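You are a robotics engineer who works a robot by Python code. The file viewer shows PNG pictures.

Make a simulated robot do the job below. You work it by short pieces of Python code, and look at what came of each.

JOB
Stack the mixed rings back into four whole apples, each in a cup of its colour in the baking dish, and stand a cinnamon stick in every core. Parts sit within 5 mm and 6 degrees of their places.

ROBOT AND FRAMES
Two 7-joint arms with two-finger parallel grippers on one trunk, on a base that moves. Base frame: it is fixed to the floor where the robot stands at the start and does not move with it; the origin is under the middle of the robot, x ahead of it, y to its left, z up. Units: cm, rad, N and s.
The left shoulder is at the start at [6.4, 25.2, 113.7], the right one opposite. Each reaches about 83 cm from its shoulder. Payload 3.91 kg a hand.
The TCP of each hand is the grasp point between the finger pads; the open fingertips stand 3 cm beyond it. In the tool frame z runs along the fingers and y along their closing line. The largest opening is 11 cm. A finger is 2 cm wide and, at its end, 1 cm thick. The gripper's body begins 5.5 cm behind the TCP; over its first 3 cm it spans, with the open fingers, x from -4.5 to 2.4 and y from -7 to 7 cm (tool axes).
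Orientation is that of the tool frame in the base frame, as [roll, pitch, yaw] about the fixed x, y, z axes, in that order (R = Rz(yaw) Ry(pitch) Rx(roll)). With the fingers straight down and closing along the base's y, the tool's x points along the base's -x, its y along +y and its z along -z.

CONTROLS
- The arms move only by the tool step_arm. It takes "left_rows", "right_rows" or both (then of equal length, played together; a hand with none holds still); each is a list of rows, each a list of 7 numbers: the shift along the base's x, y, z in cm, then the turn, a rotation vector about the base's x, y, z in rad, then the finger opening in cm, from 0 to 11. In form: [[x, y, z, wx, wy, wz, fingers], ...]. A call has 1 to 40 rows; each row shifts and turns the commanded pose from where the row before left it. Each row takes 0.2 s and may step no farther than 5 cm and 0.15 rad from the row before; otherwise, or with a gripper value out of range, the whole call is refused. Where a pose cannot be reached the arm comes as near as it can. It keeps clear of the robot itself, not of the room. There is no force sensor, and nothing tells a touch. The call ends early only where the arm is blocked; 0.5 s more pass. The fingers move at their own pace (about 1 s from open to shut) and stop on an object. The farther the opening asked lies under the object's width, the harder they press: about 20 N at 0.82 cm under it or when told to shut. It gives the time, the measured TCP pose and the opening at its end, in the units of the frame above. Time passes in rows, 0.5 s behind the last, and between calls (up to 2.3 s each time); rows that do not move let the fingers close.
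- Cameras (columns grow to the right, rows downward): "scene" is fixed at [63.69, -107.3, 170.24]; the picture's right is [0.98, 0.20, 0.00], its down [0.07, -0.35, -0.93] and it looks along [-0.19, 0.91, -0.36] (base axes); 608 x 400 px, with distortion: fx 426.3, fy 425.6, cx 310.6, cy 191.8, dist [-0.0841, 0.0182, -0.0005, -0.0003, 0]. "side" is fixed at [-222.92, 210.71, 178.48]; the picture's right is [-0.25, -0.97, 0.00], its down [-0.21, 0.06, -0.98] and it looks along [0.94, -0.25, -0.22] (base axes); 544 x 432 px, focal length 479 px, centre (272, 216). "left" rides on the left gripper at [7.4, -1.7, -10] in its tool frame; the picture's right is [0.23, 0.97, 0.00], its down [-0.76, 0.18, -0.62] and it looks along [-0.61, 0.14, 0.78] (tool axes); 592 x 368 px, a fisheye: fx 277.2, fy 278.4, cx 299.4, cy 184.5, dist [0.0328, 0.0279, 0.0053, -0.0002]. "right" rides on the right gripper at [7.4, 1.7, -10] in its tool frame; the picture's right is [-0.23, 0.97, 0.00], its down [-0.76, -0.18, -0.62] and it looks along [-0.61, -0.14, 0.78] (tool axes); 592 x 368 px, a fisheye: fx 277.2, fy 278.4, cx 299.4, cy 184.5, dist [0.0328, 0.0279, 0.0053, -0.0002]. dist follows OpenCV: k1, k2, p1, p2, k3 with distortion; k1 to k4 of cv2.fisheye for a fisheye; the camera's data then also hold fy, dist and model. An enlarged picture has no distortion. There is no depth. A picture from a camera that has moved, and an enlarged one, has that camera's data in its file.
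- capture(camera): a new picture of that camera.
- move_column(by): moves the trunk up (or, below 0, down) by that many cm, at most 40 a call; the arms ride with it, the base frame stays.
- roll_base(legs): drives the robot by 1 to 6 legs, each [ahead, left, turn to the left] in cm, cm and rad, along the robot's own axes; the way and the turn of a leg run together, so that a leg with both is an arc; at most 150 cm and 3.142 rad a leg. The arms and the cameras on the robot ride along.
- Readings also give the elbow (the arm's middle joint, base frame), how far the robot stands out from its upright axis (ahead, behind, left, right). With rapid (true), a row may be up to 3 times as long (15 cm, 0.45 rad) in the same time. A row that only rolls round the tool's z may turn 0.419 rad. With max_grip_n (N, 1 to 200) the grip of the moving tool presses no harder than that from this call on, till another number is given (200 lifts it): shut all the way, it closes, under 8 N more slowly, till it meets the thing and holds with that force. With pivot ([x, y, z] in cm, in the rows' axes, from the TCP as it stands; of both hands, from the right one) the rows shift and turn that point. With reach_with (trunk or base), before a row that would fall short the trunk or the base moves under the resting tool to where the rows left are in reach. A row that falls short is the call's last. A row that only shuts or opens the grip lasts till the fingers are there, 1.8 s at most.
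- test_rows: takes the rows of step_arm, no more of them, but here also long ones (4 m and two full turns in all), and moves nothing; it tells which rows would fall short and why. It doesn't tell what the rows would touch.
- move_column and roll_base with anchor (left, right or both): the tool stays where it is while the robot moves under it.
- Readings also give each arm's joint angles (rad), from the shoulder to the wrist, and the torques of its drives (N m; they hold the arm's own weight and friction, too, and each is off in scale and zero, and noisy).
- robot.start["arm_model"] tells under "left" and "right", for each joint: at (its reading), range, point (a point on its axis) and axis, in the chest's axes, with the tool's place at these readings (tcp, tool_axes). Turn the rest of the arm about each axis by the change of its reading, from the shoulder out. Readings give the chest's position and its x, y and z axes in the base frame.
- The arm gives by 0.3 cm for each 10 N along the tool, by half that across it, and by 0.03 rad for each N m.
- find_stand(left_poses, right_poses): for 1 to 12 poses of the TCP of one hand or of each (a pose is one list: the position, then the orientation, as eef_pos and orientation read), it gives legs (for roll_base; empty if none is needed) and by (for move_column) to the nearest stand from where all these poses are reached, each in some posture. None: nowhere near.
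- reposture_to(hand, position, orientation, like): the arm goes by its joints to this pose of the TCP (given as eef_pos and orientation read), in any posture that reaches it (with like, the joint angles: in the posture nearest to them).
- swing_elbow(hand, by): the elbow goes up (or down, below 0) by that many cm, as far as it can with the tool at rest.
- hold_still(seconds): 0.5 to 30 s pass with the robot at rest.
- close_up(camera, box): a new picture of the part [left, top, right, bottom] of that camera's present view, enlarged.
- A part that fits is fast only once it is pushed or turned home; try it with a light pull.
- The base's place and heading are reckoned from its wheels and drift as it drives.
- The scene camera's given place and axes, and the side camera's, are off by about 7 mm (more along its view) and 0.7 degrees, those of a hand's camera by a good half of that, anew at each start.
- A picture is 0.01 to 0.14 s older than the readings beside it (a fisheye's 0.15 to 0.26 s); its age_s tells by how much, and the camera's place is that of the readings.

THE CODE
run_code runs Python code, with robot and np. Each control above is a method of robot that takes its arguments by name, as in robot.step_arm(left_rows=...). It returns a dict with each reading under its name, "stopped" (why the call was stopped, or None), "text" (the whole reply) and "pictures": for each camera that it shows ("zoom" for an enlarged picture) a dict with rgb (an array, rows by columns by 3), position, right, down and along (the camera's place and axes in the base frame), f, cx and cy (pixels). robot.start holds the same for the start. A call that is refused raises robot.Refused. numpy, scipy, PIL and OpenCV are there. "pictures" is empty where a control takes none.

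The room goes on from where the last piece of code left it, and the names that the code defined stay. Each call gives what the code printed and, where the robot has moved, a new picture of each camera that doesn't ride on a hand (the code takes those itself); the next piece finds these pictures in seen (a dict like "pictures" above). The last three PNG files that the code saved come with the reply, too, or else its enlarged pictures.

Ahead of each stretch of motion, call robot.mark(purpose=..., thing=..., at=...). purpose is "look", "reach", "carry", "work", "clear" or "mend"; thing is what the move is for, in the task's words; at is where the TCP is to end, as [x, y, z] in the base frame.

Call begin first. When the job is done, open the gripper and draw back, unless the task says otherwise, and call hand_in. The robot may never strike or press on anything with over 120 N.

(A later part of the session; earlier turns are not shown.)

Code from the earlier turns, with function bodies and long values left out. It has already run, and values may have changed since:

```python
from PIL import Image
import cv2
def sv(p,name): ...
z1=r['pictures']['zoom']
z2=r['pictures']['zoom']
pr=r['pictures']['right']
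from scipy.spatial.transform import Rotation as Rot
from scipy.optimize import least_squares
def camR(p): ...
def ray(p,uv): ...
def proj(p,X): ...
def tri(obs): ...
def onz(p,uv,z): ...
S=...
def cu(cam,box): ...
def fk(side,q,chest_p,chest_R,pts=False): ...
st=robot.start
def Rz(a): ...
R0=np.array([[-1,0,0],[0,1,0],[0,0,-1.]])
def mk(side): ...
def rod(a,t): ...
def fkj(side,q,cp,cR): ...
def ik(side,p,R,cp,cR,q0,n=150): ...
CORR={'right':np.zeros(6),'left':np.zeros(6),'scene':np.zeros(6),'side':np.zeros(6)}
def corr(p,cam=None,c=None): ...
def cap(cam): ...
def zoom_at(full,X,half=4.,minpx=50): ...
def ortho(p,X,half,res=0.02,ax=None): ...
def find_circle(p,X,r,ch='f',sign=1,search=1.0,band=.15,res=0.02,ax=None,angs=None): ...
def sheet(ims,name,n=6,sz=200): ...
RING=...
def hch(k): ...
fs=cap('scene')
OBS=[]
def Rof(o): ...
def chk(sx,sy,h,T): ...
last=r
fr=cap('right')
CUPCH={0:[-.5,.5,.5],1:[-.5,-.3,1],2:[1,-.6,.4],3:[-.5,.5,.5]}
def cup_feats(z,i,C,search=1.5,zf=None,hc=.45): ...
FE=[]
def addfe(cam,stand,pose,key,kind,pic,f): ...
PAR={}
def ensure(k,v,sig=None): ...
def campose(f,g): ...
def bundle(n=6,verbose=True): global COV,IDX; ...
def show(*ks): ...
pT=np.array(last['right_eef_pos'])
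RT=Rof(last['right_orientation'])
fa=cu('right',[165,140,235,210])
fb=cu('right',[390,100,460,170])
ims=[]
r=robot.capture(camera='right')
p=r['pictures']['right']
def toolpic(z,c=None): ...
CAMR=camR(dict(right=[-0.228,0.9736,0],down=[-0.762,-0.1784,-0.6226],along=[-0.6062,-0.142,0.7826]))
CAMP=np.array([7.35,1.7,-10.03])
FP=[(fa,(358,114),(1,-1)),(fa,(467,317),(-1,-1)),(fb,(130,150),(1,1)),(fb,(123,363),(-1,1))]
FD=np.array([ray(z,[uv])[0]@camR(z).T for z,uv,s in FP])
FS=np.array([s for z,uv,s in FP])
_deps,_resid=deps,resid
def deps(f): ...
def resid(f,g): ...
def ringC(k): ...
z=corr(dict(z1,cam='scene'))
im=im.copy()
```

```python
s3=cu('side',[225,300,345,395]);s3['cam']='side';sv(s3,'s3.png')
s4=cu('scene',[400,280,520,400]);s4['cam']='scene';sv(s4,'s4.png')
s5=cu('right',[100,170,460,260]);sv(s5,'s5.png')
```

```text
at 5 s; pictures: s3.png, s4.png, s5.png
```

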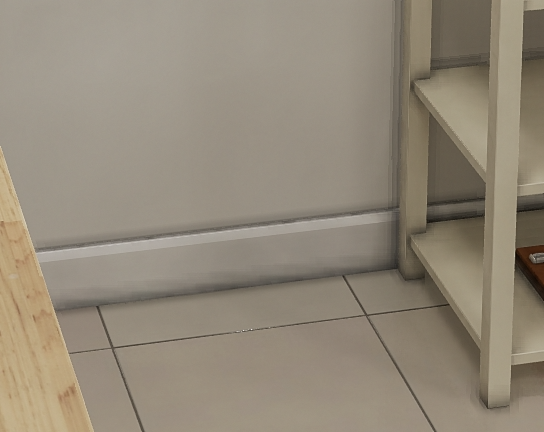

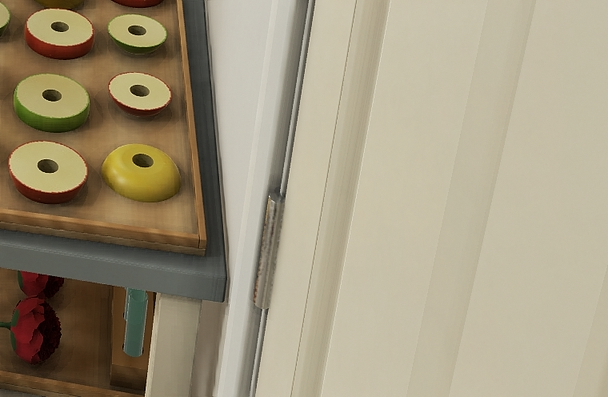

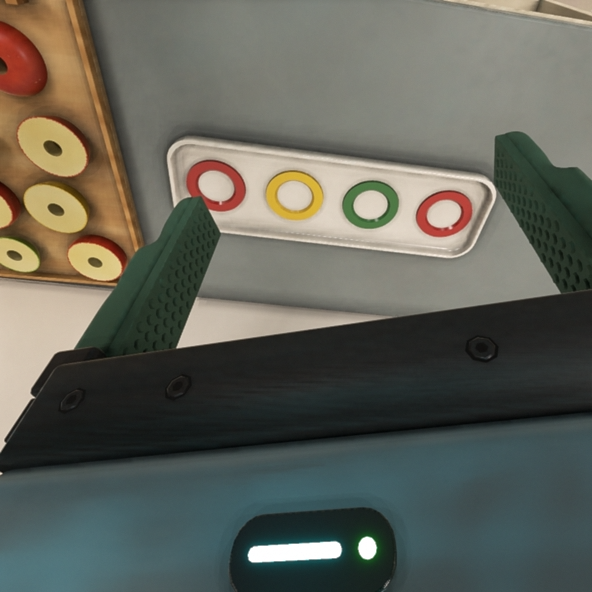

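```python
print('skirting',onz(s3,[(57,309),(398,268)],0).round(1),'rear leg',onz(s3,[(406,280),(424,278),(398,269)],0).round(1),'front leg',onz(s3,[(488,408),(510,406)],0).round(1))
print('table rear edge',onz(corr(s4),[(204,0),(225,270)],87.7).round(1))
s5['cam']='right';print('table rear',onz(corr(s5),[(200,296),(370,314)],87.7).round(1))
zd=cu('right',[180,100,415,200]);zd['cam']='right'
im,g=ortho(corr(zd),[59.6,56.3,89.5],23,0.04);im=im.copy()
for v in range(-20,21,5):
    j=int((v+23)/.04);cv2.line(im,(j,0),(j,12),(0,255,255));cv2.line(im,(0,j),(12,j),(0,255,255))
Image.fromarray(im[::-1,300:850]).save('v.png')
z2['cam']='scene'
im,g=ortho(corr(z2),[59.6,56.3,89.5],23,0.04);Image.fromarray(im[::-1,300:850]).save('v2.png')
```

```text
skirting [[ 79.2 156.4   0. ]
 [ 77.6 101.    0. ]] rear leg [[ 73.7 101.    0. ]
 [ 73.5  98.    0. ]
 [ 77.3 101.1   0. ]] front leg [[ 37.1 101.7   0. ]
 [ 36.7  98.4   0. ]]
table rear edge [[ 80.   25.8  87.7]
 [ 79.  -16.3  87.7]]
table rear [[79.8 37.6 87.7]
 [80.7 64.7 87.7]]
at 5 s; pictures: v.png, v2.png
```

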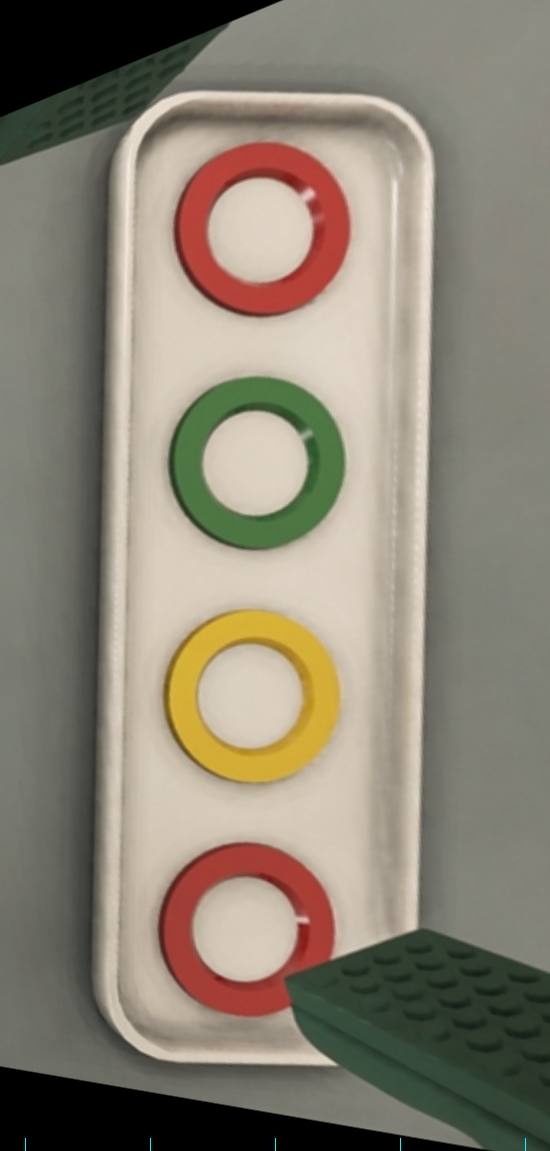

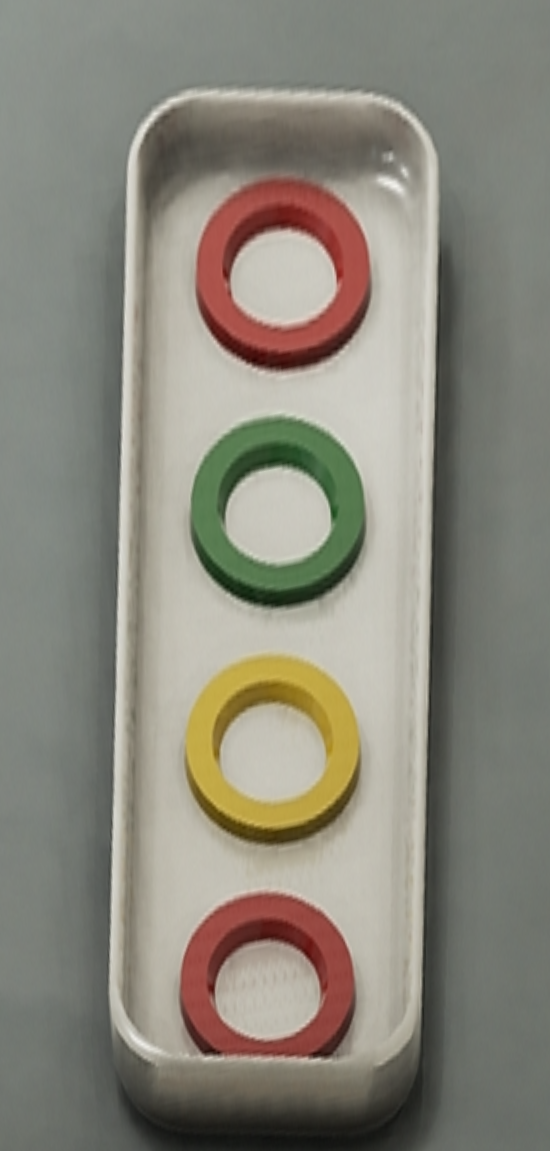

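```python
def Ry(a): return Rot.from_euler('y',a).as_matrix()
def RT_(yaw,lean=0): return Rz(np.radians(yaw))@Ry(-np.radians(lean))@R0   # lean>0: fingers point ahead
CMD=dict(p=(np.array(last['right_eef_pos'])+fr['position']-RT@CAMP)/2,R=Rz(0.346)@R0,g=11.)
LOG=[]
def curve(p0,p1,up0=0.,up1=0.,h0=0.,h1=0.,d0=(0,0,1),d1=(0,0,1)):
    """straight up0 out of p0, a smooth bow, straight up1 into p1; gives points and turn progress"""
    p0=np.array(p0,float);p1=np.array(p1,float);d0=np.array(d0,float);d1=np.array(d1,float)
    a=p0+d0*up0;b=p1+d1*up1;t=np.linspace(0,1,200)[:,None]
    B=(1-t)**3*a+3*(1-t)**2*t*(a+d0*h0)+3*(1-t)*t**2*(b+d1*h1)+t**3*b
    s=(3*t**2-2*t**3).ravel()
    return np.vstack([p0,B,p1]),np.r_[0,s,1]
def sample(P,s,R0_,R1_,vmax=4.7,acc=1.3,v0=1.0,v1=.8,wmax=.135):
    rv=Rot.from_matrix(R1_@R0_.T).as_rotvec();ang=np.linalg.norm(rv)
    dl=np.maximum(np.linalg.norm(np.diff(P,axis=0),axis=1),np.abs(np.diff(s))*ang*vmax/wmax)+1e-9
    L=np.r_[0,np.cumsum(dl)];g=np.linspace(0,L[-1],600)
    v=np.minimum(vmax,np.minimum(np.sqrt((v0*.5)**2+2*acc*g),np.sqrt((v1*.5)**2+2*acc*.7*(L[-1]-g))))
    Tm=np.r_[0,np.cumsum(np.diff(g)/((v[1:]+v[:-1])/2))];n=max(1,int(np.ceil(Tm[-1])))
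    l=np.interp(np.arange(1,n+1)*Tm[-1]/n,Tm,g)
    return [(np.array([np.interp(x,L,P[:,i]) for i in range(3)]),Rot.from_rotvec(rv*np.interp(x,L,s)).as_matrix()@R0_,np.interp(x,L,s)) for x in l]
class Plan:
    def __init__(s): s.p=CMD['p'].copy();s.R=CMD['R'].copy();s.g=CMD['g'];s.rows=[];s.pts=[]
    def add(s,p,R,g):
        s.rows.append([float(v) for v in np.r_[p-s.p,Rot.from_matrix(R@s.R.T).as_rotvec(),g]]);s.p=p.copy();s.R=R.copy();s.g=g;s.pts.append(p.copy())
    def go(s,p1,R1=None,g=None,gat=.15,vk={},**k):
        R1=s.R if R1 is None else R1;g0=s.g
        P,u=curve(s.p,p1,**k)
        for p,R,x in sample(P,u,s.R,R1,**vk): s.add(p,R,g if (g is not None and x>=gat) else g0)
        return s
    def wait(s,n=1):
        for i in range(n): s.add(s.p,s.R,s.g)
        return s
    def grip(s,g): s.add(s.p,s.R,g);return s
    def test(s):
        t=robot.test_rows(right_rows=s.rows)['text'];return t
    def run(s,**k):
        global last
        t=s.test()
        if 'every row is in reach' not in t: raise Exception(t)
        last=robot.step_arm(right_rows=s.rows,**k)
        CMD.update(p=s.p,R=s.R,g=s.g)
        dp=np.array(last['right_eef_pos'])-s.p;dr=Rot.from_matrix(Rof(last['right_orientation'])@s.R.T).as_rotvec()
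        LOG.append((s.p,s.R,last))
        print(len(s.rows),'rows; t',last['time'],'cmd',s.p.round(2),'off',dp.round(2),dr.round(4),'gap',last['right_finger_gap'],'elbow',last['right_elbow'],'q',last['right_joint angles'],'chest z',last['chest position'][2])
        if last['stopped']: raise Exception('STOPPED '+last['text'])
        return last
k=(2,1);tg=ringC(k)+[0,0,7]
pl_=Plan().go(tg,RT_(-10),8.0,h1=6,up1=0.5,h0=-1)
print(np.array(pl_.pts).round(1).tolist(),pl_.test())
robot.mark(purpose='reach',thing='red bottom ring',at=list(ringC(k)+[0,0,2.1]))
pl_.run()
fr=cap('right');sv(fr,'v.png')
```

```text
[[41.1, 54.1, 119.3], [41.6, 52.1, 118.5], [42.5, 49.1, 117.4], [43.6, 45.1, 116.1], [44.8, 41.0, 114.7], [46.0, 36.9, 113.3], [47.1, 32.9, 111.8], [48.3, 28.8, 110.4], [49.4, 24.8, 108.9], [50.6, 20.8, 107.3], [51.7, 16.8, 105.7], [52.9, 12.9, 104.0], [53.9, 9.3, 102.2], [54.6, 6.6, 100.7], [55.2, 4.8, 99.2], [55.4, 3.9, 97.9], [55.4, 3.8, 97.1]] every row is in reach
17 rows; t 8.6 cmd [55.43  3.84 97.14] off [ 0.12 -0.13  0.1 ] [ 0.0009  0.0019 -0.0001] gap 7.99 elbow [27.12, -8.13, 113.22] q [2.11, 1.791, -1.538, 1.937, -1.548, 1.669, -2.473] chest z 114.36
at 9 s; pictures: scene, side, v.png
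```

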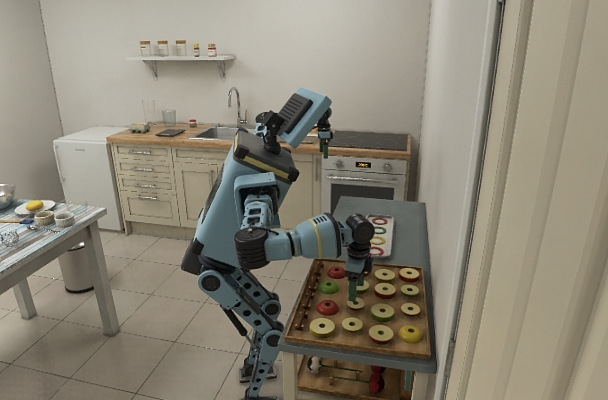

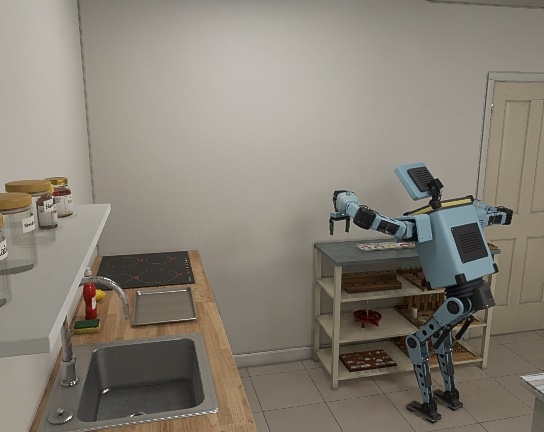

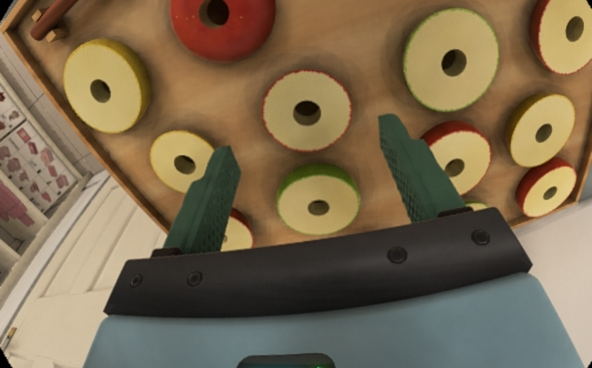

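```python
ONTRAY=set(S)
def relcam(full):
    pT=np.array(last['right_eef_pos']);RT=Rof(last['right_orientation'])
    return (full['position']-pT)@RT,(full['position']-CMD['p'])@CMD['R'],Rot.from_matrix((camR(full).T@CAMR)@CMD['R'].T).as_rotvec()
def visible(full,X,m=18):
    u,v=proj(corr(full),X)[0]
    c=(np.array(X)-full['position'])@camR(full).T
    return c[2]>0.3*np.linalg.norm(c) and m<u<592-m and m<v<260-(u-120)*0.14-m*.6
def survey(full,keys=None,nmax=7):
    pid=('right',len(LOG)+1);n=0
    ks=sorted(ONTRAY if keys is None else keys,key=lambda k:np.linalg.norm(ringC(k)-CMD['p']))
    for k in ks:
        C=ringC(k)
        if not visible(full,C): continue
        z=zoom_at(full,C,2.2,minpx=60)
        o=find_circle(corr(z),C,0.94,hch(k),search=.7) if z else None
        if o and o['q']>.85 and abs(o['r']-.94)<.04:
            addfe('right',1,pid,k,'hole',z,o);n+=1
            print(k,(o['C']-C)[:2].round(2),round(o['r'],3),end='; ')
            if n>=nmax:break
    print();return pid
print(relcam(fr))
pid=survey(fr,nmax=10);bundle(4);show(('cam','right'),'zr','zf',(2,1),('cup',0),('pose',pid),('pose',('right',1)))
Image.new('RGB',(8,8)).save('v.png')
```

```text
(array([  7.40192981,   1.72995293, -10.11419289]), array([  7.24505382,   1.6138025 , -10.2256289 ]), array([-0.0002651 ,  0.00034171,  0.00040806]))
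(2, 1) [0.2  0.02] 0.936; (2, 2) [0.12 0.05] 0.937; (3, 1) [0.2  0.13] 0.935; (1, 1) [ 0.19 -0.06] 0.94; (3, 0) [0.28 0.14] 0.934; (0, 2) [ 0.13 -0.09] 0.941; 
rms 0.1 max 0.5 fing
('cam', 'right') [-0.2407 -0.1668  0.1305  0.0052  0.0033  0.007 ] +- [0.0312 0.0318 0.12   0.0011 0.0014 0.0014]
zr [90.] +- [0.14]
zf [88.07] +- [0.16]
(2, 1) [55.68  3.79] +- [0.1  0.08]
('cup', 0) [59.41 41.85] +- [0.11 0.08]
('pose', ('right', 2)) [-0.0364 -0.0263  0.0596 -0.0007  0.0001 -0.0003] +- [0.0724 0.0733 0.0556 0.0008 0.0009 0.0008]
('pose', ('right', 1)) [ 0.0567  0.0402 -0.0093  0.0005 -0.0002  0.0005] +- [0.0666 0.0704 0.0604 0.0008 0.0008 0.0008]
at 9 s; pictures: v.png
```

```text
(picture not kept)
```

```python
def hand(full,pid):
    n=PAR[('pose',pid)]['v'] if ('pose',pid) in PAR else np.zeros(6)
    return full['position']+n[:3]-CMD['R']@CAMP
off=hand(fr,pid)-CMD['p'];print('off',off.round(2))
DEP={'B':.85,'L':.9,'U':1.3,'T':1.55};WID={'B':6.1,'L':7.12,'U':7.3,'T':7.0}
tg=ringC(k)+[0,0,3-DEP['B']]-off
pl_=Plan().go(tg,up1=3.,vk=dict(acc=1.0,v1=.5)).wait(1).grip(WID['B']-.8)
print(np.array(pl_.pts).round(2).tolist())
pl_.run();ONTRAY.discard(k)
fr=cap('right');zz=cu('right',[215,60,395,240]);zz['cam']='right'
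sc=zoom_at(fs,ringC(k),7);Image.fromarray(np.hstack([zz['rgb'],cv2.resize(sc['rgb'],(906,592))])).save('v.png')
```

```text
off [ 0.05 -0.13  0.26]
[[55.5, 3.87, 96.35], [55.63, 3.92, 94.84], [55.63, 3.92, 93.35], [55.63, 3.92, 92.37], [55.63, 3.92, 91.9], [55.63, 3.92, 91.9], [55.63, 3.92, 91.9]]
7 rows; t 11.0 cmd [55.63  3.92 91.9 ] off [ 0.05 -0.03  0.08] [ 0.0009  0.0019 -0.0001] gap 5.87 elbow [27.39, -7.95, 112.94] q [2.122, 1.785, -1.724, 1.932, -1.613, 1.513, -2.471] chest z 114.67
at 11 s; pictures: scene, side, v.png
```

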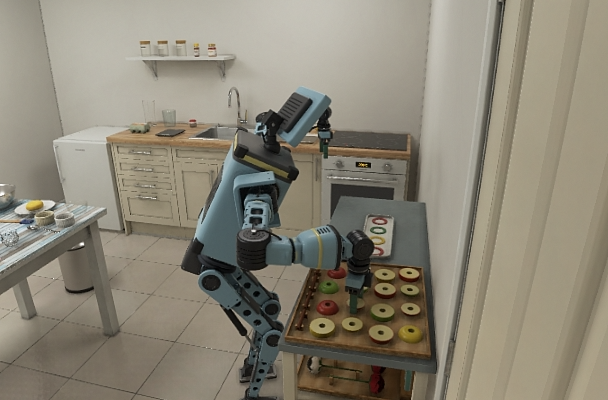

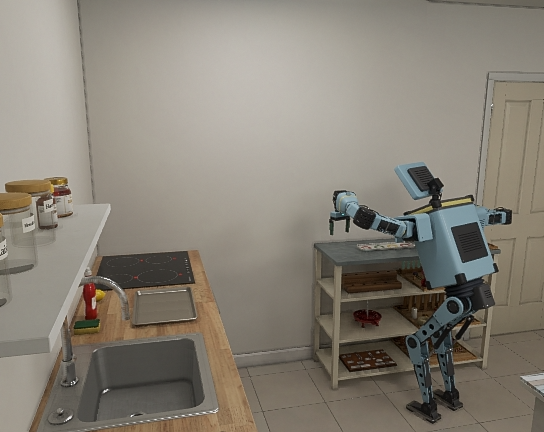

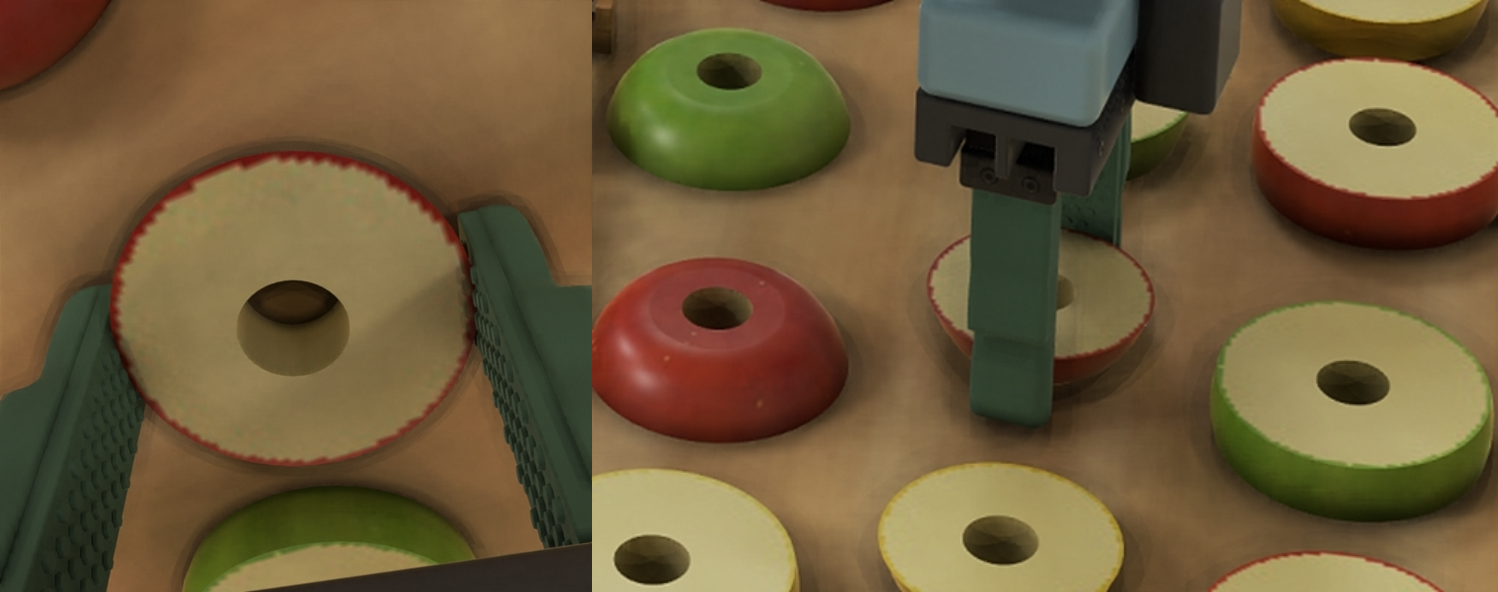

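```python
FL={'r':[0,1,0],'g':[1,0,0],'y':[0,0,1]}
def inhand(k,verbose=True):
    col,typ=RING[k]
    z=cu('right',[210,50,400,240]);q=toolpic(z);zt=3-DEP[typ]
    o=find_circle(q,[0,0,zt],0.937,hch(k),search=.8)
    if o is None or o['q']<.6: print('no hole found');return None,z
    sets=[ray(q,o['euv'])];rs=[PAR['rh']['v'][0]];vis=o['vis']
    if typ!='T':
        r0=(2.95 if typ=='B' else 3.44)+(.05 if col!='r' else 0)+(.05 if col=='y' else 0)
        f=find_circle(q,o['C'],r0,FL[col],sign=-1,search=.1,band=.22,angs=np.arange(180)*np.pi/90)
        if f and f['q']>.3: sets.append(ray(q,f['euv']));rs.append(f['r']);vis=f['vis']
    def res(v):
        n=np.array([v[3],v[4],1.]);n/=np.linalg.norm(n);out=[]
        for j,d in enumerate(sets):
            t=((v[:3]-q['position'])@n)/(d@n);P=q['position']+d*t[:,None]
            out.append((np.linalg.norm(P-v[:3],axis=1)-(rs[0] if j==0 else v[5]))/(.008 if j==0 else .03))
        return np.r_[np.concatenate(out),v[3]/.2,v[4]/.05,(v[5]-rs[-1])/1.]
    s=least_squares(res,np.r_[o['C'],0,0,rs[-1]],loss='soft_l1').x
    if verbose: print('in hand: flat',o['C'].round(2),'r',round(o['r'],3),'| 3D',s[:3].round(2),'tilt deg',np.degrees(s[3:5]).round(1),'R',s[5].round(2))
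    return dict(C=o['C'],r=o['r'],C3=s[:3],tilt=s[3:5],vis=vis),z
pid=survey(fr);bundle(3);show('zr','zf',('cam','right'),('pose',pid));print(relcam(fr),hand(fr,pid).round(2),(hand(fr,pid)-CMD['p']).round(2))
ih,z=inhand(k)
TH=1.67
def cupC(i): return np.r_[PAR[('cup',i)]['v'],PAR['zf']['v']]
YP=-50
i=0
tg=cupC(i)+[0,0,TH+3-DEP['B']+4]
pl_=Plan().go(tg,RT_(YP),up0=2.2,h0=5,h1=3,up1=0.)
print(np.array(pl_.pts).round(1).tolist())
robot.mark(purpose='carry',thing='red bottom ring',at=list(tg-[0,0,4]))
pl_.run()
fr=cap('right');ih,z=inhand(k);Image.fromarray(np.hstack([z['rgb'],cv2.resize(fr['rgb'],(952,592))])).save('v.png')
```

```text
(1, 1) [0.1  0.18] 0.96; (3, 1) [ 0.11 -0.1 ] 0.963; (3, 0) [-0.02 -0.13] 0.961; 
rms 0.11 max 0.49 fing
zr [90.09] +- [0.13]
zf [88.14] +- [0.16]
('cam', 'right') [-0.2448 -0.1648  0.124   0.005   0.003   0.0072] +- [0.0305 0.0313 0.1195 0.0011 0.0013 0.0013]
('pose', ('right', 3)) [-0.0077 -0.0335 -0.0919  0.0002  0.0003  0.0001] +- [0.0547 0.0553 0.0481 0.0009 0.0009 0.0008]
(array([  7.32813738,   1.7733283 , -10.00431453]), array([  7.2511026 ,   1.74875843, -10.10438015]), array([-0.00151544, -0.00054298,  0.00187027])) [55.73  3.92 91.88] [ 0.1  -0.   -0.02]
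in hand: flat [-0.17 -0.08  2.15] r 0.964 | 3D [-0.05 -0.05  1.96] tilt deg [-0.9  0.3] R 2.94
[[55.6, 3.9, 93.0], [55.7, 4.5, 95.1], [56.0, 7.6, 96.4], [56.4, 12.0, 97.3], [56.9, 16.4, 97.7], [57.3, 20.9, 98.0], [57.8, 25.4, 98.1], [58.2, 29.9, 98.0], [58.6, 34.1, 97.8], [58.9, 37.4, 97.5], [59.2, 39.8, 97.1], [59.3, 41.3, 96.5], [59.4, 41.8, 96.0]]
13 rows; t 14.0 cmd [59.39 41.85 95.96] off [-0.07 -0.05 -0.08] [ 0.0054 -0.0002 -0.0029] gap 5.87 elbow [50.91, 12.02, 115.76] q [2.119, 0.815, -1.642, 1.862, -1.52, 1.539, -0.876] chest z 114.71
in hand: flat [-0.18 -0.08  2.15] r 0.967 | 3D [-0.02 -0.04  1.91] tilt deg [-0.7  0.2] R 2.93
at 14 s; pictures: scene, side, v.png
```

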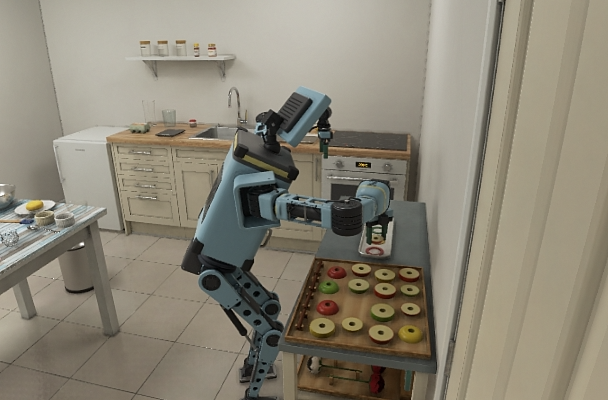

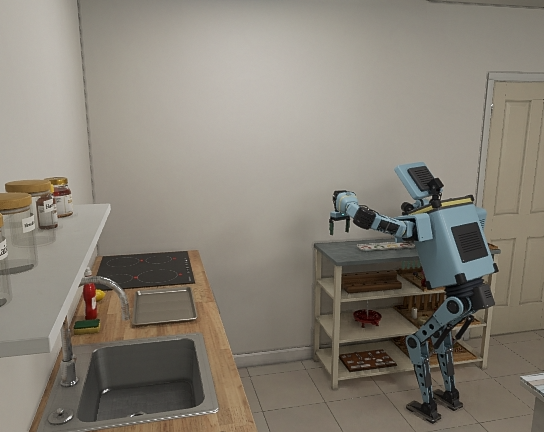

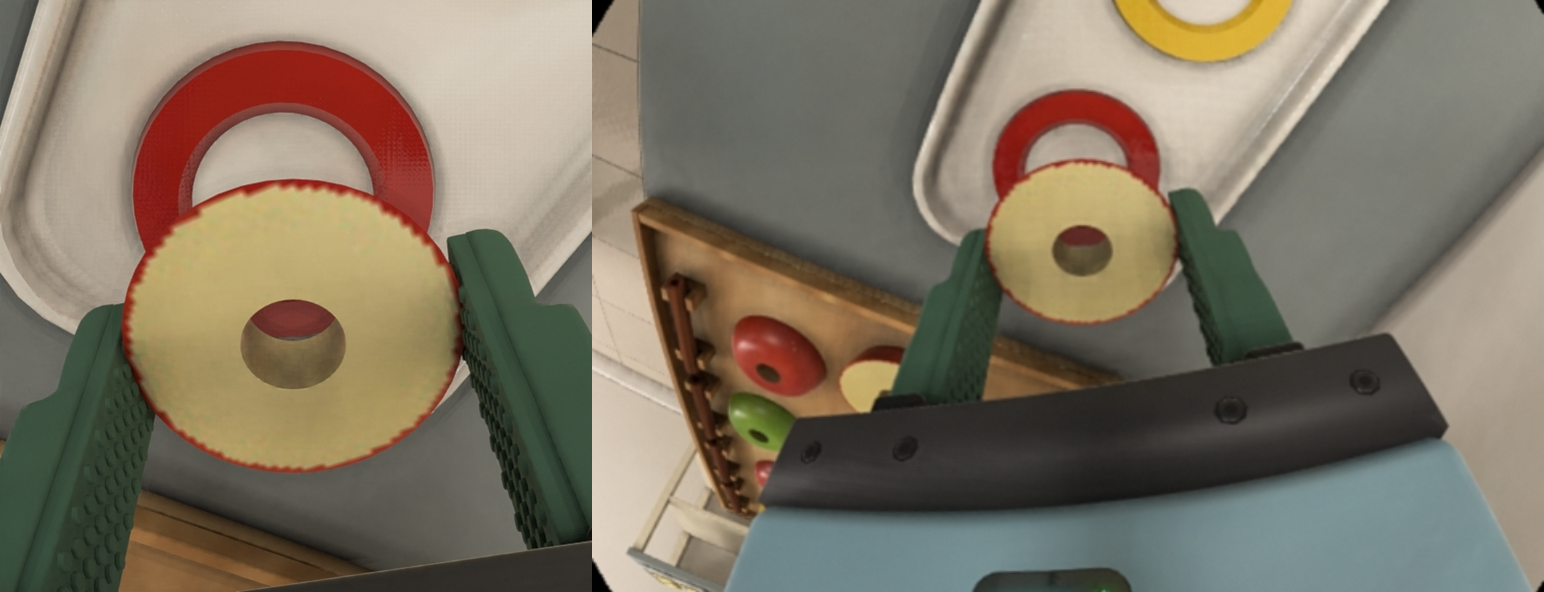

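```python
cpm=np.mean([l[2]['chest position'] for l in LOG],0);cRm=np.mean([np.array(l[2]['chest axes']).T for l in LOG],0)
for p,R,l in LOG:
    pp,RR,_,_=fkj('right',l['right_joint angles'],cpm,cRm);print((pp-p).round(2),Rot.from_matrix(RR@R.T).as_rotvec().round(4),(np.array(l['right_eef_pos'])-p).round(2),l['chest position'],l['trunk travel left (down, up)'])
def cup_near(full,i,pid):
    C=cupC(i);z=zoom_at(full,C,4.2);q=corr(z);v=C-q['position'];a0=np.arctan2(v[1],v[0])+np.pi;out=[]
    for nm,r,sg,w in(('ib',2.15,-1,1.1),('ob',3.6,1,1.3)):
        f=find_circle(q,C,r,CUPCH[i],sign=sg,search=.4,band=.1,angs=a0+np.linspace(-w,w,50))
        if f: print(' cup',i,nm,(f['C']-C)[:2].round(2),round(f['r'],3),round(f['q'],2))
        if f and f['q']>.7 and abs(f['r']-r)<.1: addfe('right',1,pid,('cup',i),nm,z,f);out.append(f['vis'])
    return out
pid=survey(fr);vis=cup_near(fr,0,pid)
C=cupC(1);z=zoom_at(fr,C,4.2);f=find_circle(corr(z),C,3.5,CUPCH[1],sign=1,search=.4,band=.1,angs=np.radians(-50)+np.linspace(-1.2,1.2,50));print(f['C']-C,f['r'],f['q'])
bundle(3);show('zr','zf','rh',('cup',0),('cam','right'),('pose',pid));print(relcam(fr),hand(fr,pid).round(2),(hand(fr,pid)-CMD['p']).round(2))
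sheet(vis+[f['vis']],'v.png',3,400)
```

```text
[-0.01 -0.14  0.49] [ 0.0018 -0.0021 -0.0009] [ 0.12 -0.13  0.1 ] [9.71, 47.72, 114.36] [-40.0, 11.4]
[-0.03 -0.1  -0.02] [-0.0018  0.0028 -0.0002] [ 0.05 -0.03  0.08] [9.64, 47.53, 114.67] [-40.0, 11.4]
[-0.09  0.01 -0.21] [ 0.0039  0.0011 -0.0024] [-0.07 -0.05 -0.08] [9.63, 47.52, 114.71] [-40.0, 11.4]
(0, 0) [-0.09  0.36] 0.922; 
 cup 0 ib [-0.2  -0.04] 2.16 1.0
 cup 0 ob [-0.2  -0.03] 3.599 0.7
[-0.08500976  0.03224226  0.        ] 3.589240514647672 1.0
rms 0.11 max 0.56 fing
zr [90.13] +- [0.1]
zf [88.17] +- [0.12]
rh [0.94] +- [0.]
('cup', 0) [59.31 41.84] +- [0.07 0.06]
('cam', 'right') [-0.2387 -0.1636  0.0268  0.0054  0.0029  0.0083] +- [0.0302 0.0309 0.1021 0.001  0.0012 0.0012]
('pose', ('right', 4)) [ 0.1048  0.0321  0.1666 -0.0009  0.0002  0.0011] +- [0.0561 0.0579 0.0504 0.0009 0.001  0.0009]
(array([  7.32750485,   1.79121324, -10.09440081]), array([  7.29022473,   1.68867167, -10.04648945]), array([ 0.00251025, -0.00160135, -0.00099941])) [59.53 41.83 96.15] [ 0.13 -0.02  0.18]
at 14 s; pictures: v.png
```

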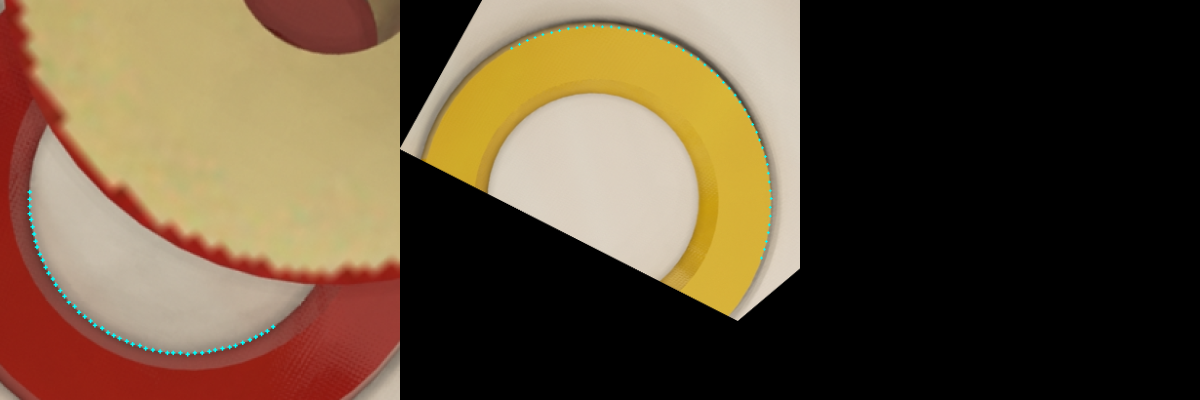

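```python
off=hand(fr,pid)-CMD['p']
c3=ih['C3'];tg=cupC(0)-CMD['R']@[c3[0],c3[1],0]-off;tg[2]=91.6
pl_=Plan().go(tg,up1=2.,vk=dict(acc=.8,v1=.3)).wait(1).grip(7.3)
print(np.array(pl_.pts).round(2).tolist())
pl_.run()
fr=cap('right');ih2,z=inhand(k)
sc=zoom_at(fs,cupC(0)+[0,0,1],7);Image.fromarray(np.hstack([z['rgb'],cv2.resize(sc['rgb'],(906,592))])).save('v.png')
```

```text
[[59.33, 41.87, 95.23], [59.22, 41.9, 93.91], [59.19, 41.91, 92.71], [59.19, 41.91, 91.94], [59.19, 41.91, 91.6], [59.19, 41.91, 91.6], [59.19, 41.91, 91.6]]
7 rows; t 15.7 cmd [59.19 41.91 91.6 ] off [0.13 0.03 0.37] [-0.0004 -0.0011 -0.0019] gap 7.17 elbow [50.95, 12.19, 113.66] q [2.046, 0.81, -1.669, 1.857, -1.59, 1.48, -0.873] chest z 114.72
in hand: flat [-0.1  -0.2   2.15] r 0.964 | 3D [ 0.05 -0.17  1.92] tilt deg [-0.4  0.1] R 2.94
at 16 s; pictures: scene, side, v.png
```

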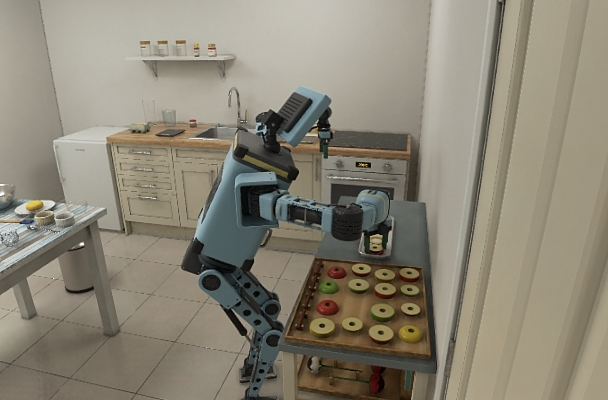

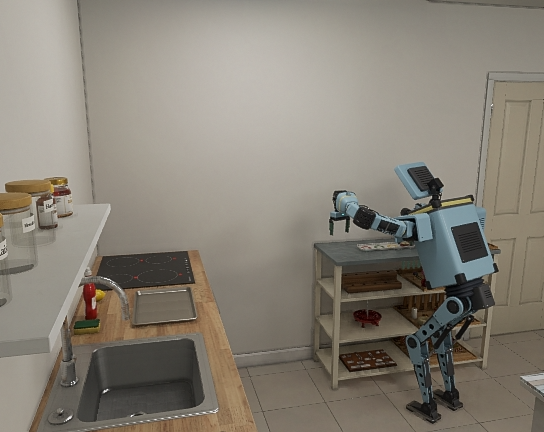

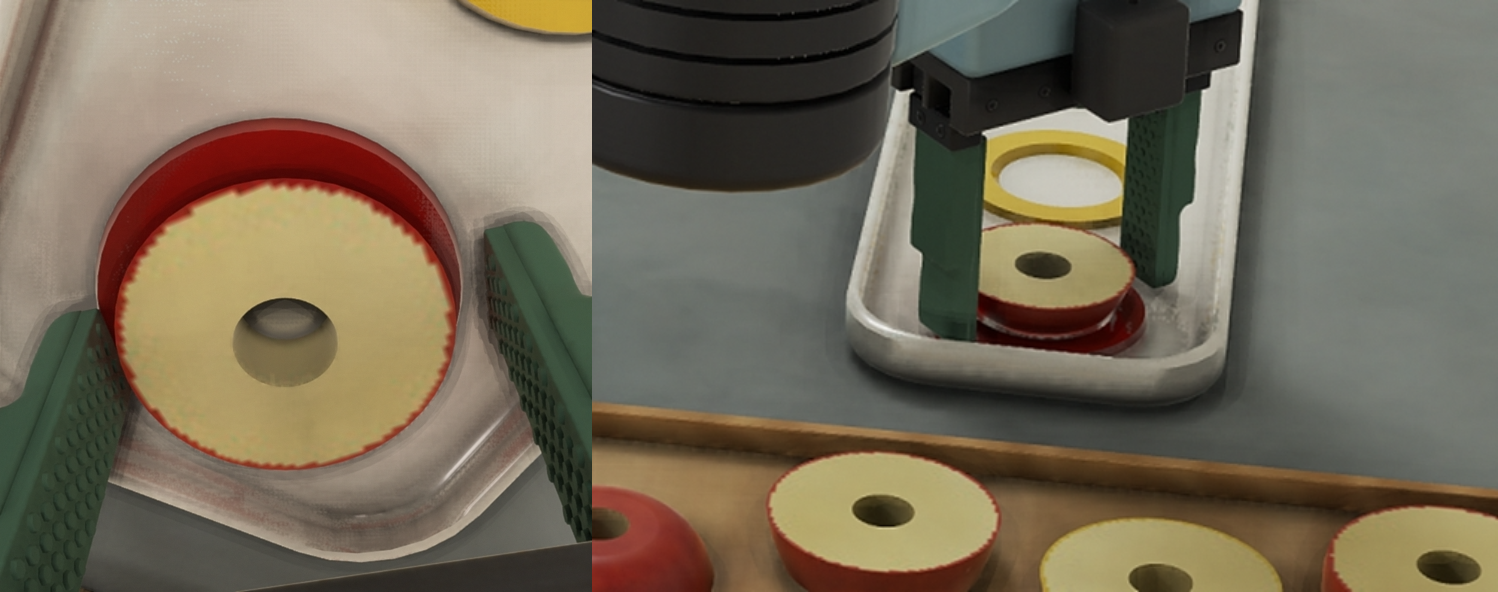

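```python
z['cam']='right';q=toolpic(z)
for zz_ in (3.45,3.6,3.75):
    f=find_circle(q,[0,0,zz_],3.6,CUPCH[0],sign=1,search=.4,band=.1,angs=np.linspace(-1.4,1.4,60));print(f['C'].round(2),f['r'].round(3),f['q'])
print(relcam(fr))
p,R,l=LOG[-1];pp,RR,_,_=fkj('right',l['right_joint angles'],np.array(l['chest position']),cRm);print((pp-p).round(2))
sheet([f['vis']],'v.png',1,500)
```

```text
[ 0.03 -0.29  3.45] 3.547 0.8
[-0.05 -0.31  3.6 ] 3.585 0.7833333333333333
[-0.13 -0.33  3.75] 3.628 0.8
(array([ 7.22674466,  1.70149051, -9.9862251 ]), array([  7.17556361,   1.83006763, -10.35      ]), array([-0.00144172,  0.00075772, -0.00222642]))
[ 0.05 -0.09  0.26]
at 16 s; pictures: v.png
```

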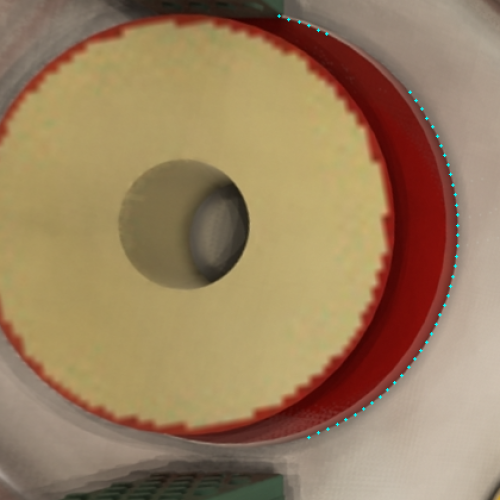

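```python
def offs(full):
    l=last;a=np.array(l['right_eef_pos'])-CMD['p'];b=full['position']-CMD['R']@CAMP-CMD['p']
    c=fkj('right',l['right_joint angles'],cpm,cRm)[0]-CMD['p']
    print('off read',a.round(2),'cam',b.round(2),'fk',c.round(2));return (a+b)/2
def to_ring(k,yaw,lean=0,g=None,up0=2.2,h0=4,h1=4):
    col,typ=RING[k];g=g or {'B':7.8,'L':8.5,'U':8.6,'T':8.5}[typ]
    nm={'r':'red','g':'green','y':'yellow'}[col]+' '+{'B':'bottom','L':'lower middle','U':'upper middle','T':'top'}[typ]+' ring'
    R=RT_(yaw,lean)
    tg=ringC(k)+[0,0,3]-R[:,2]*3-[0,0,3]+[0,0,3.2]
    return tg,R,g,nm
k=(3,1)
tg,R,g,nm=to_ring(k,-15)
robot.mark(purpose='reach',thing=nm,at=list(ringC(k)+[0,0,2.1]))
pl_=Plan().go(tg,R,g,up0=2.2,h0=4,h1=3,up1=.5);print(np.array(pl_.pts).round(1).tolist())
pl_.run()
fr=cap('right');offs(fr);pid=survey(fr);bundle(3);show('zr',k,('pose',pid));print('bundle off',(hand(fr,pid)-CMD['p']).round(2))
sc=zoom_at(fs,cupC(0)+[0,0,1],7);Image.fromarray(np.hstack([fr['rgb'],sc['rgb'][:368]])).save('v.png')
```

```text
[[59.2, 41.9, 92.7], [59.1, 41.1, 94.7], [58.9, 37.6, 95.8], [58.6, 33.1, 96.6], [58.2, 28.5, 97.1], [57.9, 23.9, 97.5], [57.6, 19.3, 97.8], [57.2, 14.7, 98.1], [56.9, 10.1, 98.2], [56.6, 5.5, 98.3], [56.2, 1.1, 98.2], [56.0, -2.3, 98.0], [55.8, -4.9, 97.7], [55.7, -6.5, 97.1], [55.7, -6.7, 96.3]]
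15 rows; t 19.1 cmd [55.67 -6.65 96.33] off [0.07 0.07 0.01] [ 0.0015 -0.0045 -0.0028] gap 7.78 elbow [24.96, -8.32, 112.73] q [2.168, 1.857, -1.6, 1.67, -1.599, 1.663, -2.717] chest z 114.45
off read [0.07 0.07 0.01] cam [ 0.05 -0.01  0.01] fk [ 0.05 -0.03  0.34]
(3, 1) [-0.15 -0.1 ] 0.936; (3, 0) [-0.07 -0.06] 0.936; (3, 2) [-0.24 -0.08] 0.937; (1, 2) [-0.26 -0.4 ] 0.931; (1, 3) [-0.36 -0.43] 0.931; 
rms 0.12 max 0.53 fing
zr [90.08] +- [0.1]
(3, 1) [55.65 -6.71] +- [0.07 0.06]
('pose', ('right', 6)) [ 0.0385  0.0634  0.1441  0.0012 -0.0003  0.001 ] +- [0.0504 0.0506 0.0392 0.0008 0.0008 0.0007]
bundle off [0.08 0.05 0.15]
at 19 s; pictures: scene, side, v.png
```

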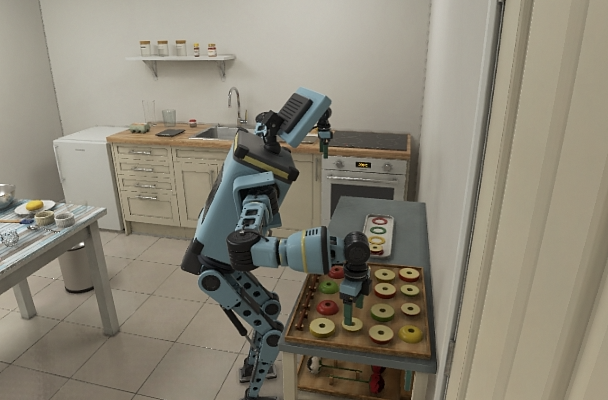

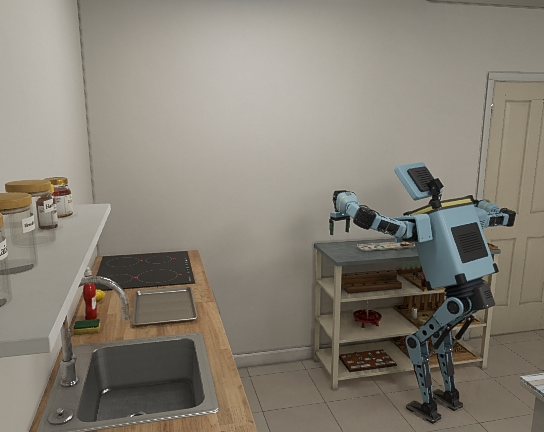

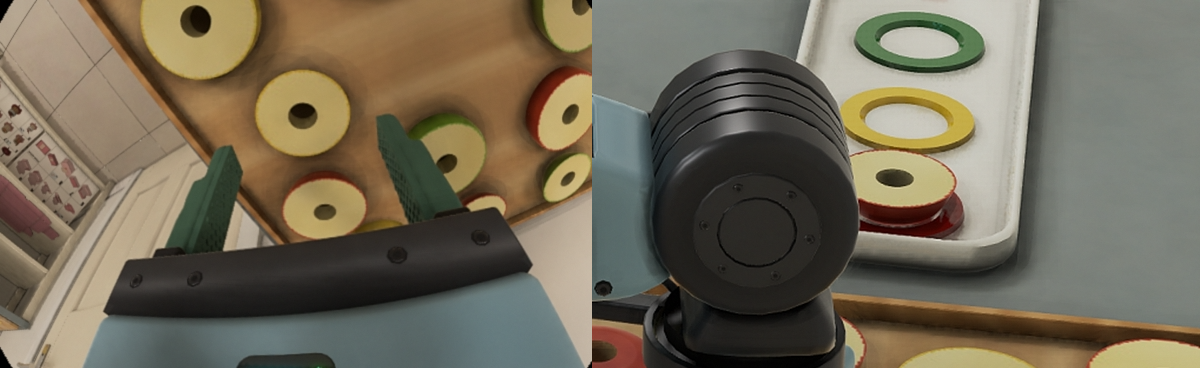

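```python
DEP['B']=1.05
LAYER={'B':0,'L':1,'U':2,'T':3};TH=1.7
def nameof(k):
    col,typ=RING[k];return {'r':'red','g':'green','y':'yellow'}[col]+' '+{'B':'bottom','L':'lower middle','U':'upper middle','T':'top'}[typ]+' ring'
def seat(i,typ): return cupC(i)+[0,0,TH*(LAYER[typ]+1)]
def grasp_carry(k,i,off,yp=-50,lean=0,h=3.5,clear=2.2,h0=5,h1=2.5,dz=0.):
    typ=RING[k][1];R=CMD['R']
    tg=ringC(k)-R[:,2]*(3-DEP[typ])-off+[0,0,dz]
    pl_=Plan().go(tg,up1=2.8,vk=dict(acc=1.0,v1=.5)).wait(1).grip(WID[typ]-.8)
    R2=RT_(yp,lean);fin=seat(i,typ)-R2[:,2]*(3-DEP[typ])
    pl_.go(fin+[0,-.6,h],R2,up0=clear,h0=h0,h1=h1,d1=(0,-.5,.87))
    robot.mark(purpose='carry',thing=nameof(k),at=[float(v) for v in fin])
    pl_.run();ONTRAY.discard(k)
    return pl_
def grasp(k,off,dz=0.):
    typ=RING[k][1];R=CMD['R']
    tg=ringC(k)-R[:,2]*(3-DEP[typ])-off+[0,0,dz]
    Plan().go(tg,up1=2.8,vk=dict(acc=1.0,v1=.5)).wait(1).grip(WID[typ]-.8).run();ONTRAY.discard(k)
def carry(k,i,yp=-50,lean=0,h=3.5,clear=2.2,h0=5,h1=2.5):
    typ=RING[k][1];R2=RT_(yp,lean);fin=seat(i,typ)-R2[:,2]*(3-DEP[typ])
    pl_=Plan().go(fin+[0,-.6,h],R2,up0=clear,h0=h0,h1=h1,d1=(0,-.5,.87))
    robot.mark(purpose='carry',thing=nameof(k),at=[float(v) for v in fin])
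    pl_.run();return pl_
off=hand(fr,pid)-CMD['p'];off[2]=.12
grasp(k,off)
fr=cap('right');offs(fr);ih0,z=inhand(k)
assert 5.7<last['right_finger_gap']<6.2
i=1;pl_=carry(k,i);print(np.array(pl_.pts).round(1).tolist())
fr=cap('right');offs(fr);ih,z=inhand(k)
pid=('right',len(LOG)+1);vis=cup_near(fr,i,pid);bundle(3);show('zf',('cup',i),('pose',pid));print('bundle off',(hand(fr,pid)-CMD['p']).round(2))
Image.fromarray(np.hstack([z['rgb'],cv2.resize(fr['rgb'],(952,592))])).save('v.png')
```

```text
6 rows; t 21.4 cmd [55.57 -6.76 91.91] off [0.01 0.03 0.12] [-0.0005 -0.004  -0.0048] gap 5.87 elbow [24.9, -8.47, 112.12] q [2.168, 1.866, -1.733, 1.67, -1.613, 1.531, -2.721] chest z 114.5
off read [0.01 0.03 0.12] cam [-0.01  0.12  0.04] fk [-0.02 -0.07  0.22]
in hand: flat [-0.11 -0.04  1.95] r 0.954 | 3D [-0.06 -0.03  1.86] tilt deg [-0.4  0.3] R 2.94
17 rows; t 25.3 cmd [59.51 50.89 95.28] off [ 0.16 -0.07  0.05] [-0.0032  0.0007  0.0001] gap 5.87 elbow [53.28, 21.0, 116.04] q [2.128, 0.55, -1.667, 1.662, -1.503, 1.517, -0.815] chest z 114.43
[[55.6, -6.8, 93.0], [55.6, -6.0, 95.0], [55.9, -2.6, 96.1], [56.2, 1.8, 96.7], [56.5, 6.4, 97.0], [56.8, 11.0, 97.2], [57.1, 15.5, 97.4], [57.4, 20.1, 97.4], [57.7, 24.7, 97.4], [58.1, 29.2, 97.3], [58.4, 33.8, 97.1], [58.7, 38.4, 96.9], [59.0, 42.6, 96.6], [59.2, 46.0, 96.3], [59.4, 48.5, 96.0], [59.5, 50.2, 95.6], [59.5, 50.9, 95.3]]
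off read [ 0.16 -0.07  0.05] cam [ 0.1  -0.04  0.04] fk [ 0.14 -0.17  0.27]
in hand: flat [-0.12 -0.04  1.95] r 0.956 | 3D [-0.05 -0.03  1.85] tilt deg [-0.5  0.2] R 2.93
 cup 1 ib [-0.13 -0.15] 2.189 1.0
 cup 1 ob [-0.18 -0.03] 3.525 0.78
rms 0.13 max 0.65 ('cup', 1)
zf [88.15] +- [0.1]
('cup', 1) [59.44 51.46] +- [0.06 0.05]
('pose', ('right', 8)) [ 0.0814  0.0707  0.0522  0.0001 -0.0002  0.0001] +- [0.051  0.0525 0.0684 0.001  0.001  0.001 ]
bundle off [0.18 0.03 0.1 ]
at 25 s; pictures: scene, side, v.png
```

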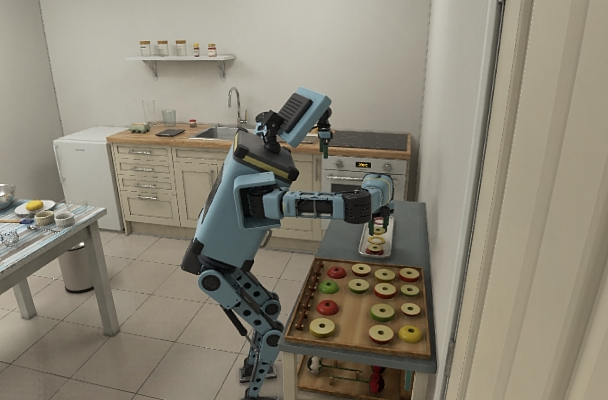

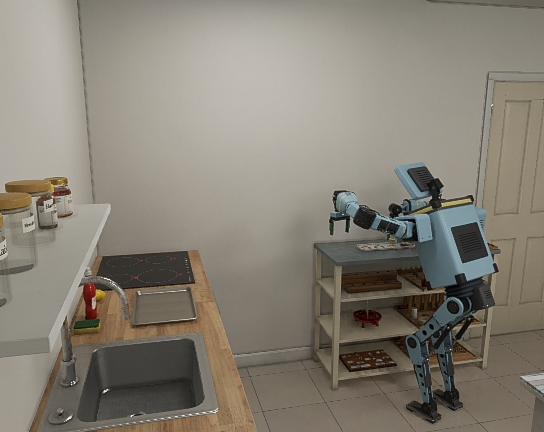

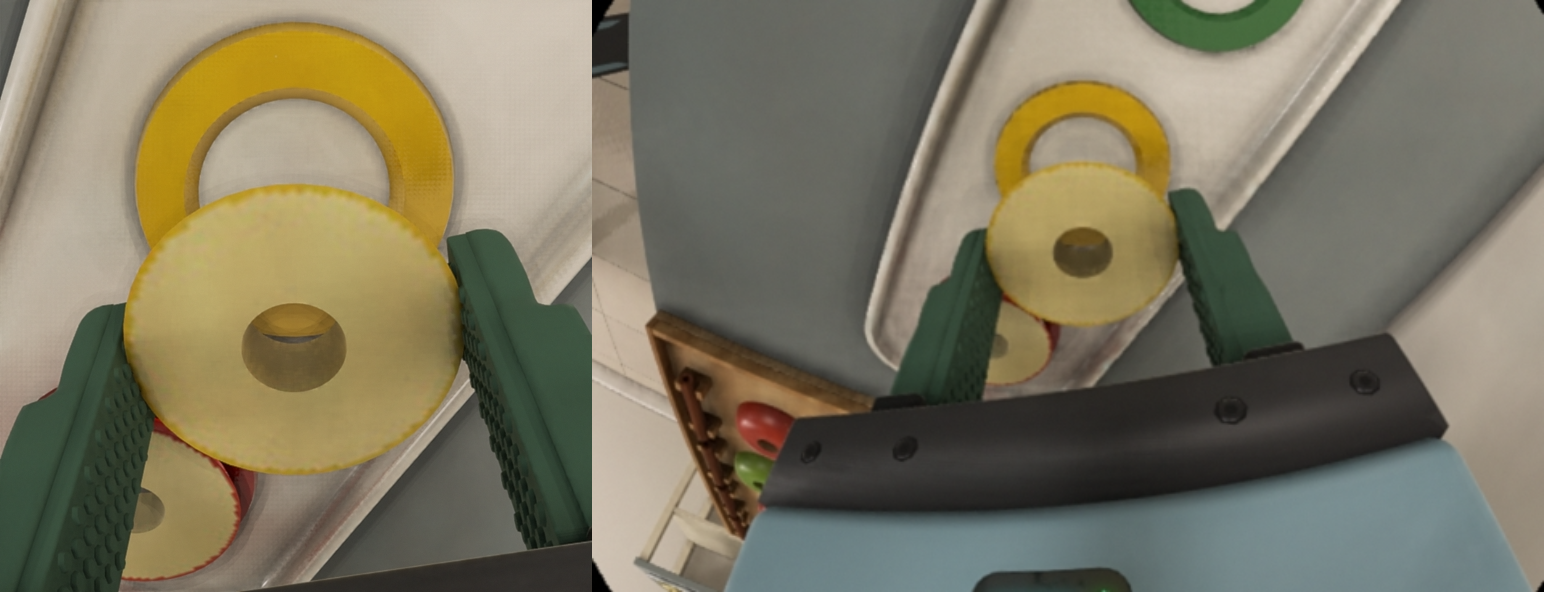

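```python
def place_plan(k,i,off,ih,dxy=(0,0),dz=0.):
    typ=RING[k][1];c3=ih['C3'];R=CMD['R']
    tg=seat(i,typ)-R@c3-off+[dxy[0],dxy[1],dz]
    pl_=Plan().go(tg,up1=.5,h1=.8,vk=dict(acc=.8,v1=.3)).wait(1).grip(WID[typ]+1.2)
    print('place at',tg.round(2))
    return pl_
def after(k,i):
    fr=cap('right');offs(fr);ih2,z=inhand(k);z['cam']='right';q=toolpic(z)
    zt=ih2['C3'][2]+TH*(LAYER[RING[k][1]]+1)
    f=find_circle(q,[0,0,zt],3.6,CUPCH[i],sign=1,search=.4,band=.1,angs=np.linspace(-1.2,1.2,60))
    if f: print('cup in tool',f['C'].round(2),f['r'].round(3),round(f['q'],2),'ring-cup world',(CMD['R']@(ih2['C3']-f['C']))[:2].round(2))
    return z
off=hand(fr,pid)-CMD['p']
place_plan(k,i,off,ih,dz=.08).run()
z=after(k,i);sv(z,'v.png')
```

```text
place at [59.25 51.49 91.68]
6 rows; t 27.0 cmd [59.25 51.49 91.68] off [-0.01 -0.19  0.2 ] [-0.0017  0.002   0.0001] gap 7.25 elbow [53.27, 21.42, 114.28] q [2.068, 0.531, -1.691, 1.656, -1.555, 1.464, -0.799] chest z 114.43
off read [-0.01 -0.19  0.2 ] cam [-0.04 -0.1   0.11] fk [-0.01 -0.1   0.28]
in hand: flat [-0.12 -0.04  1.95] r 0.965 | 3D [ 0.05 -0.01  1.69] tilt deg [-0.   0.2] R 2.93
cup in tool [-0.02 -0.03  3.39] 3.546 0.8 ring-cup world [-0.03  0.07]
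at 27 s; pictures: scene, side, v.png
```

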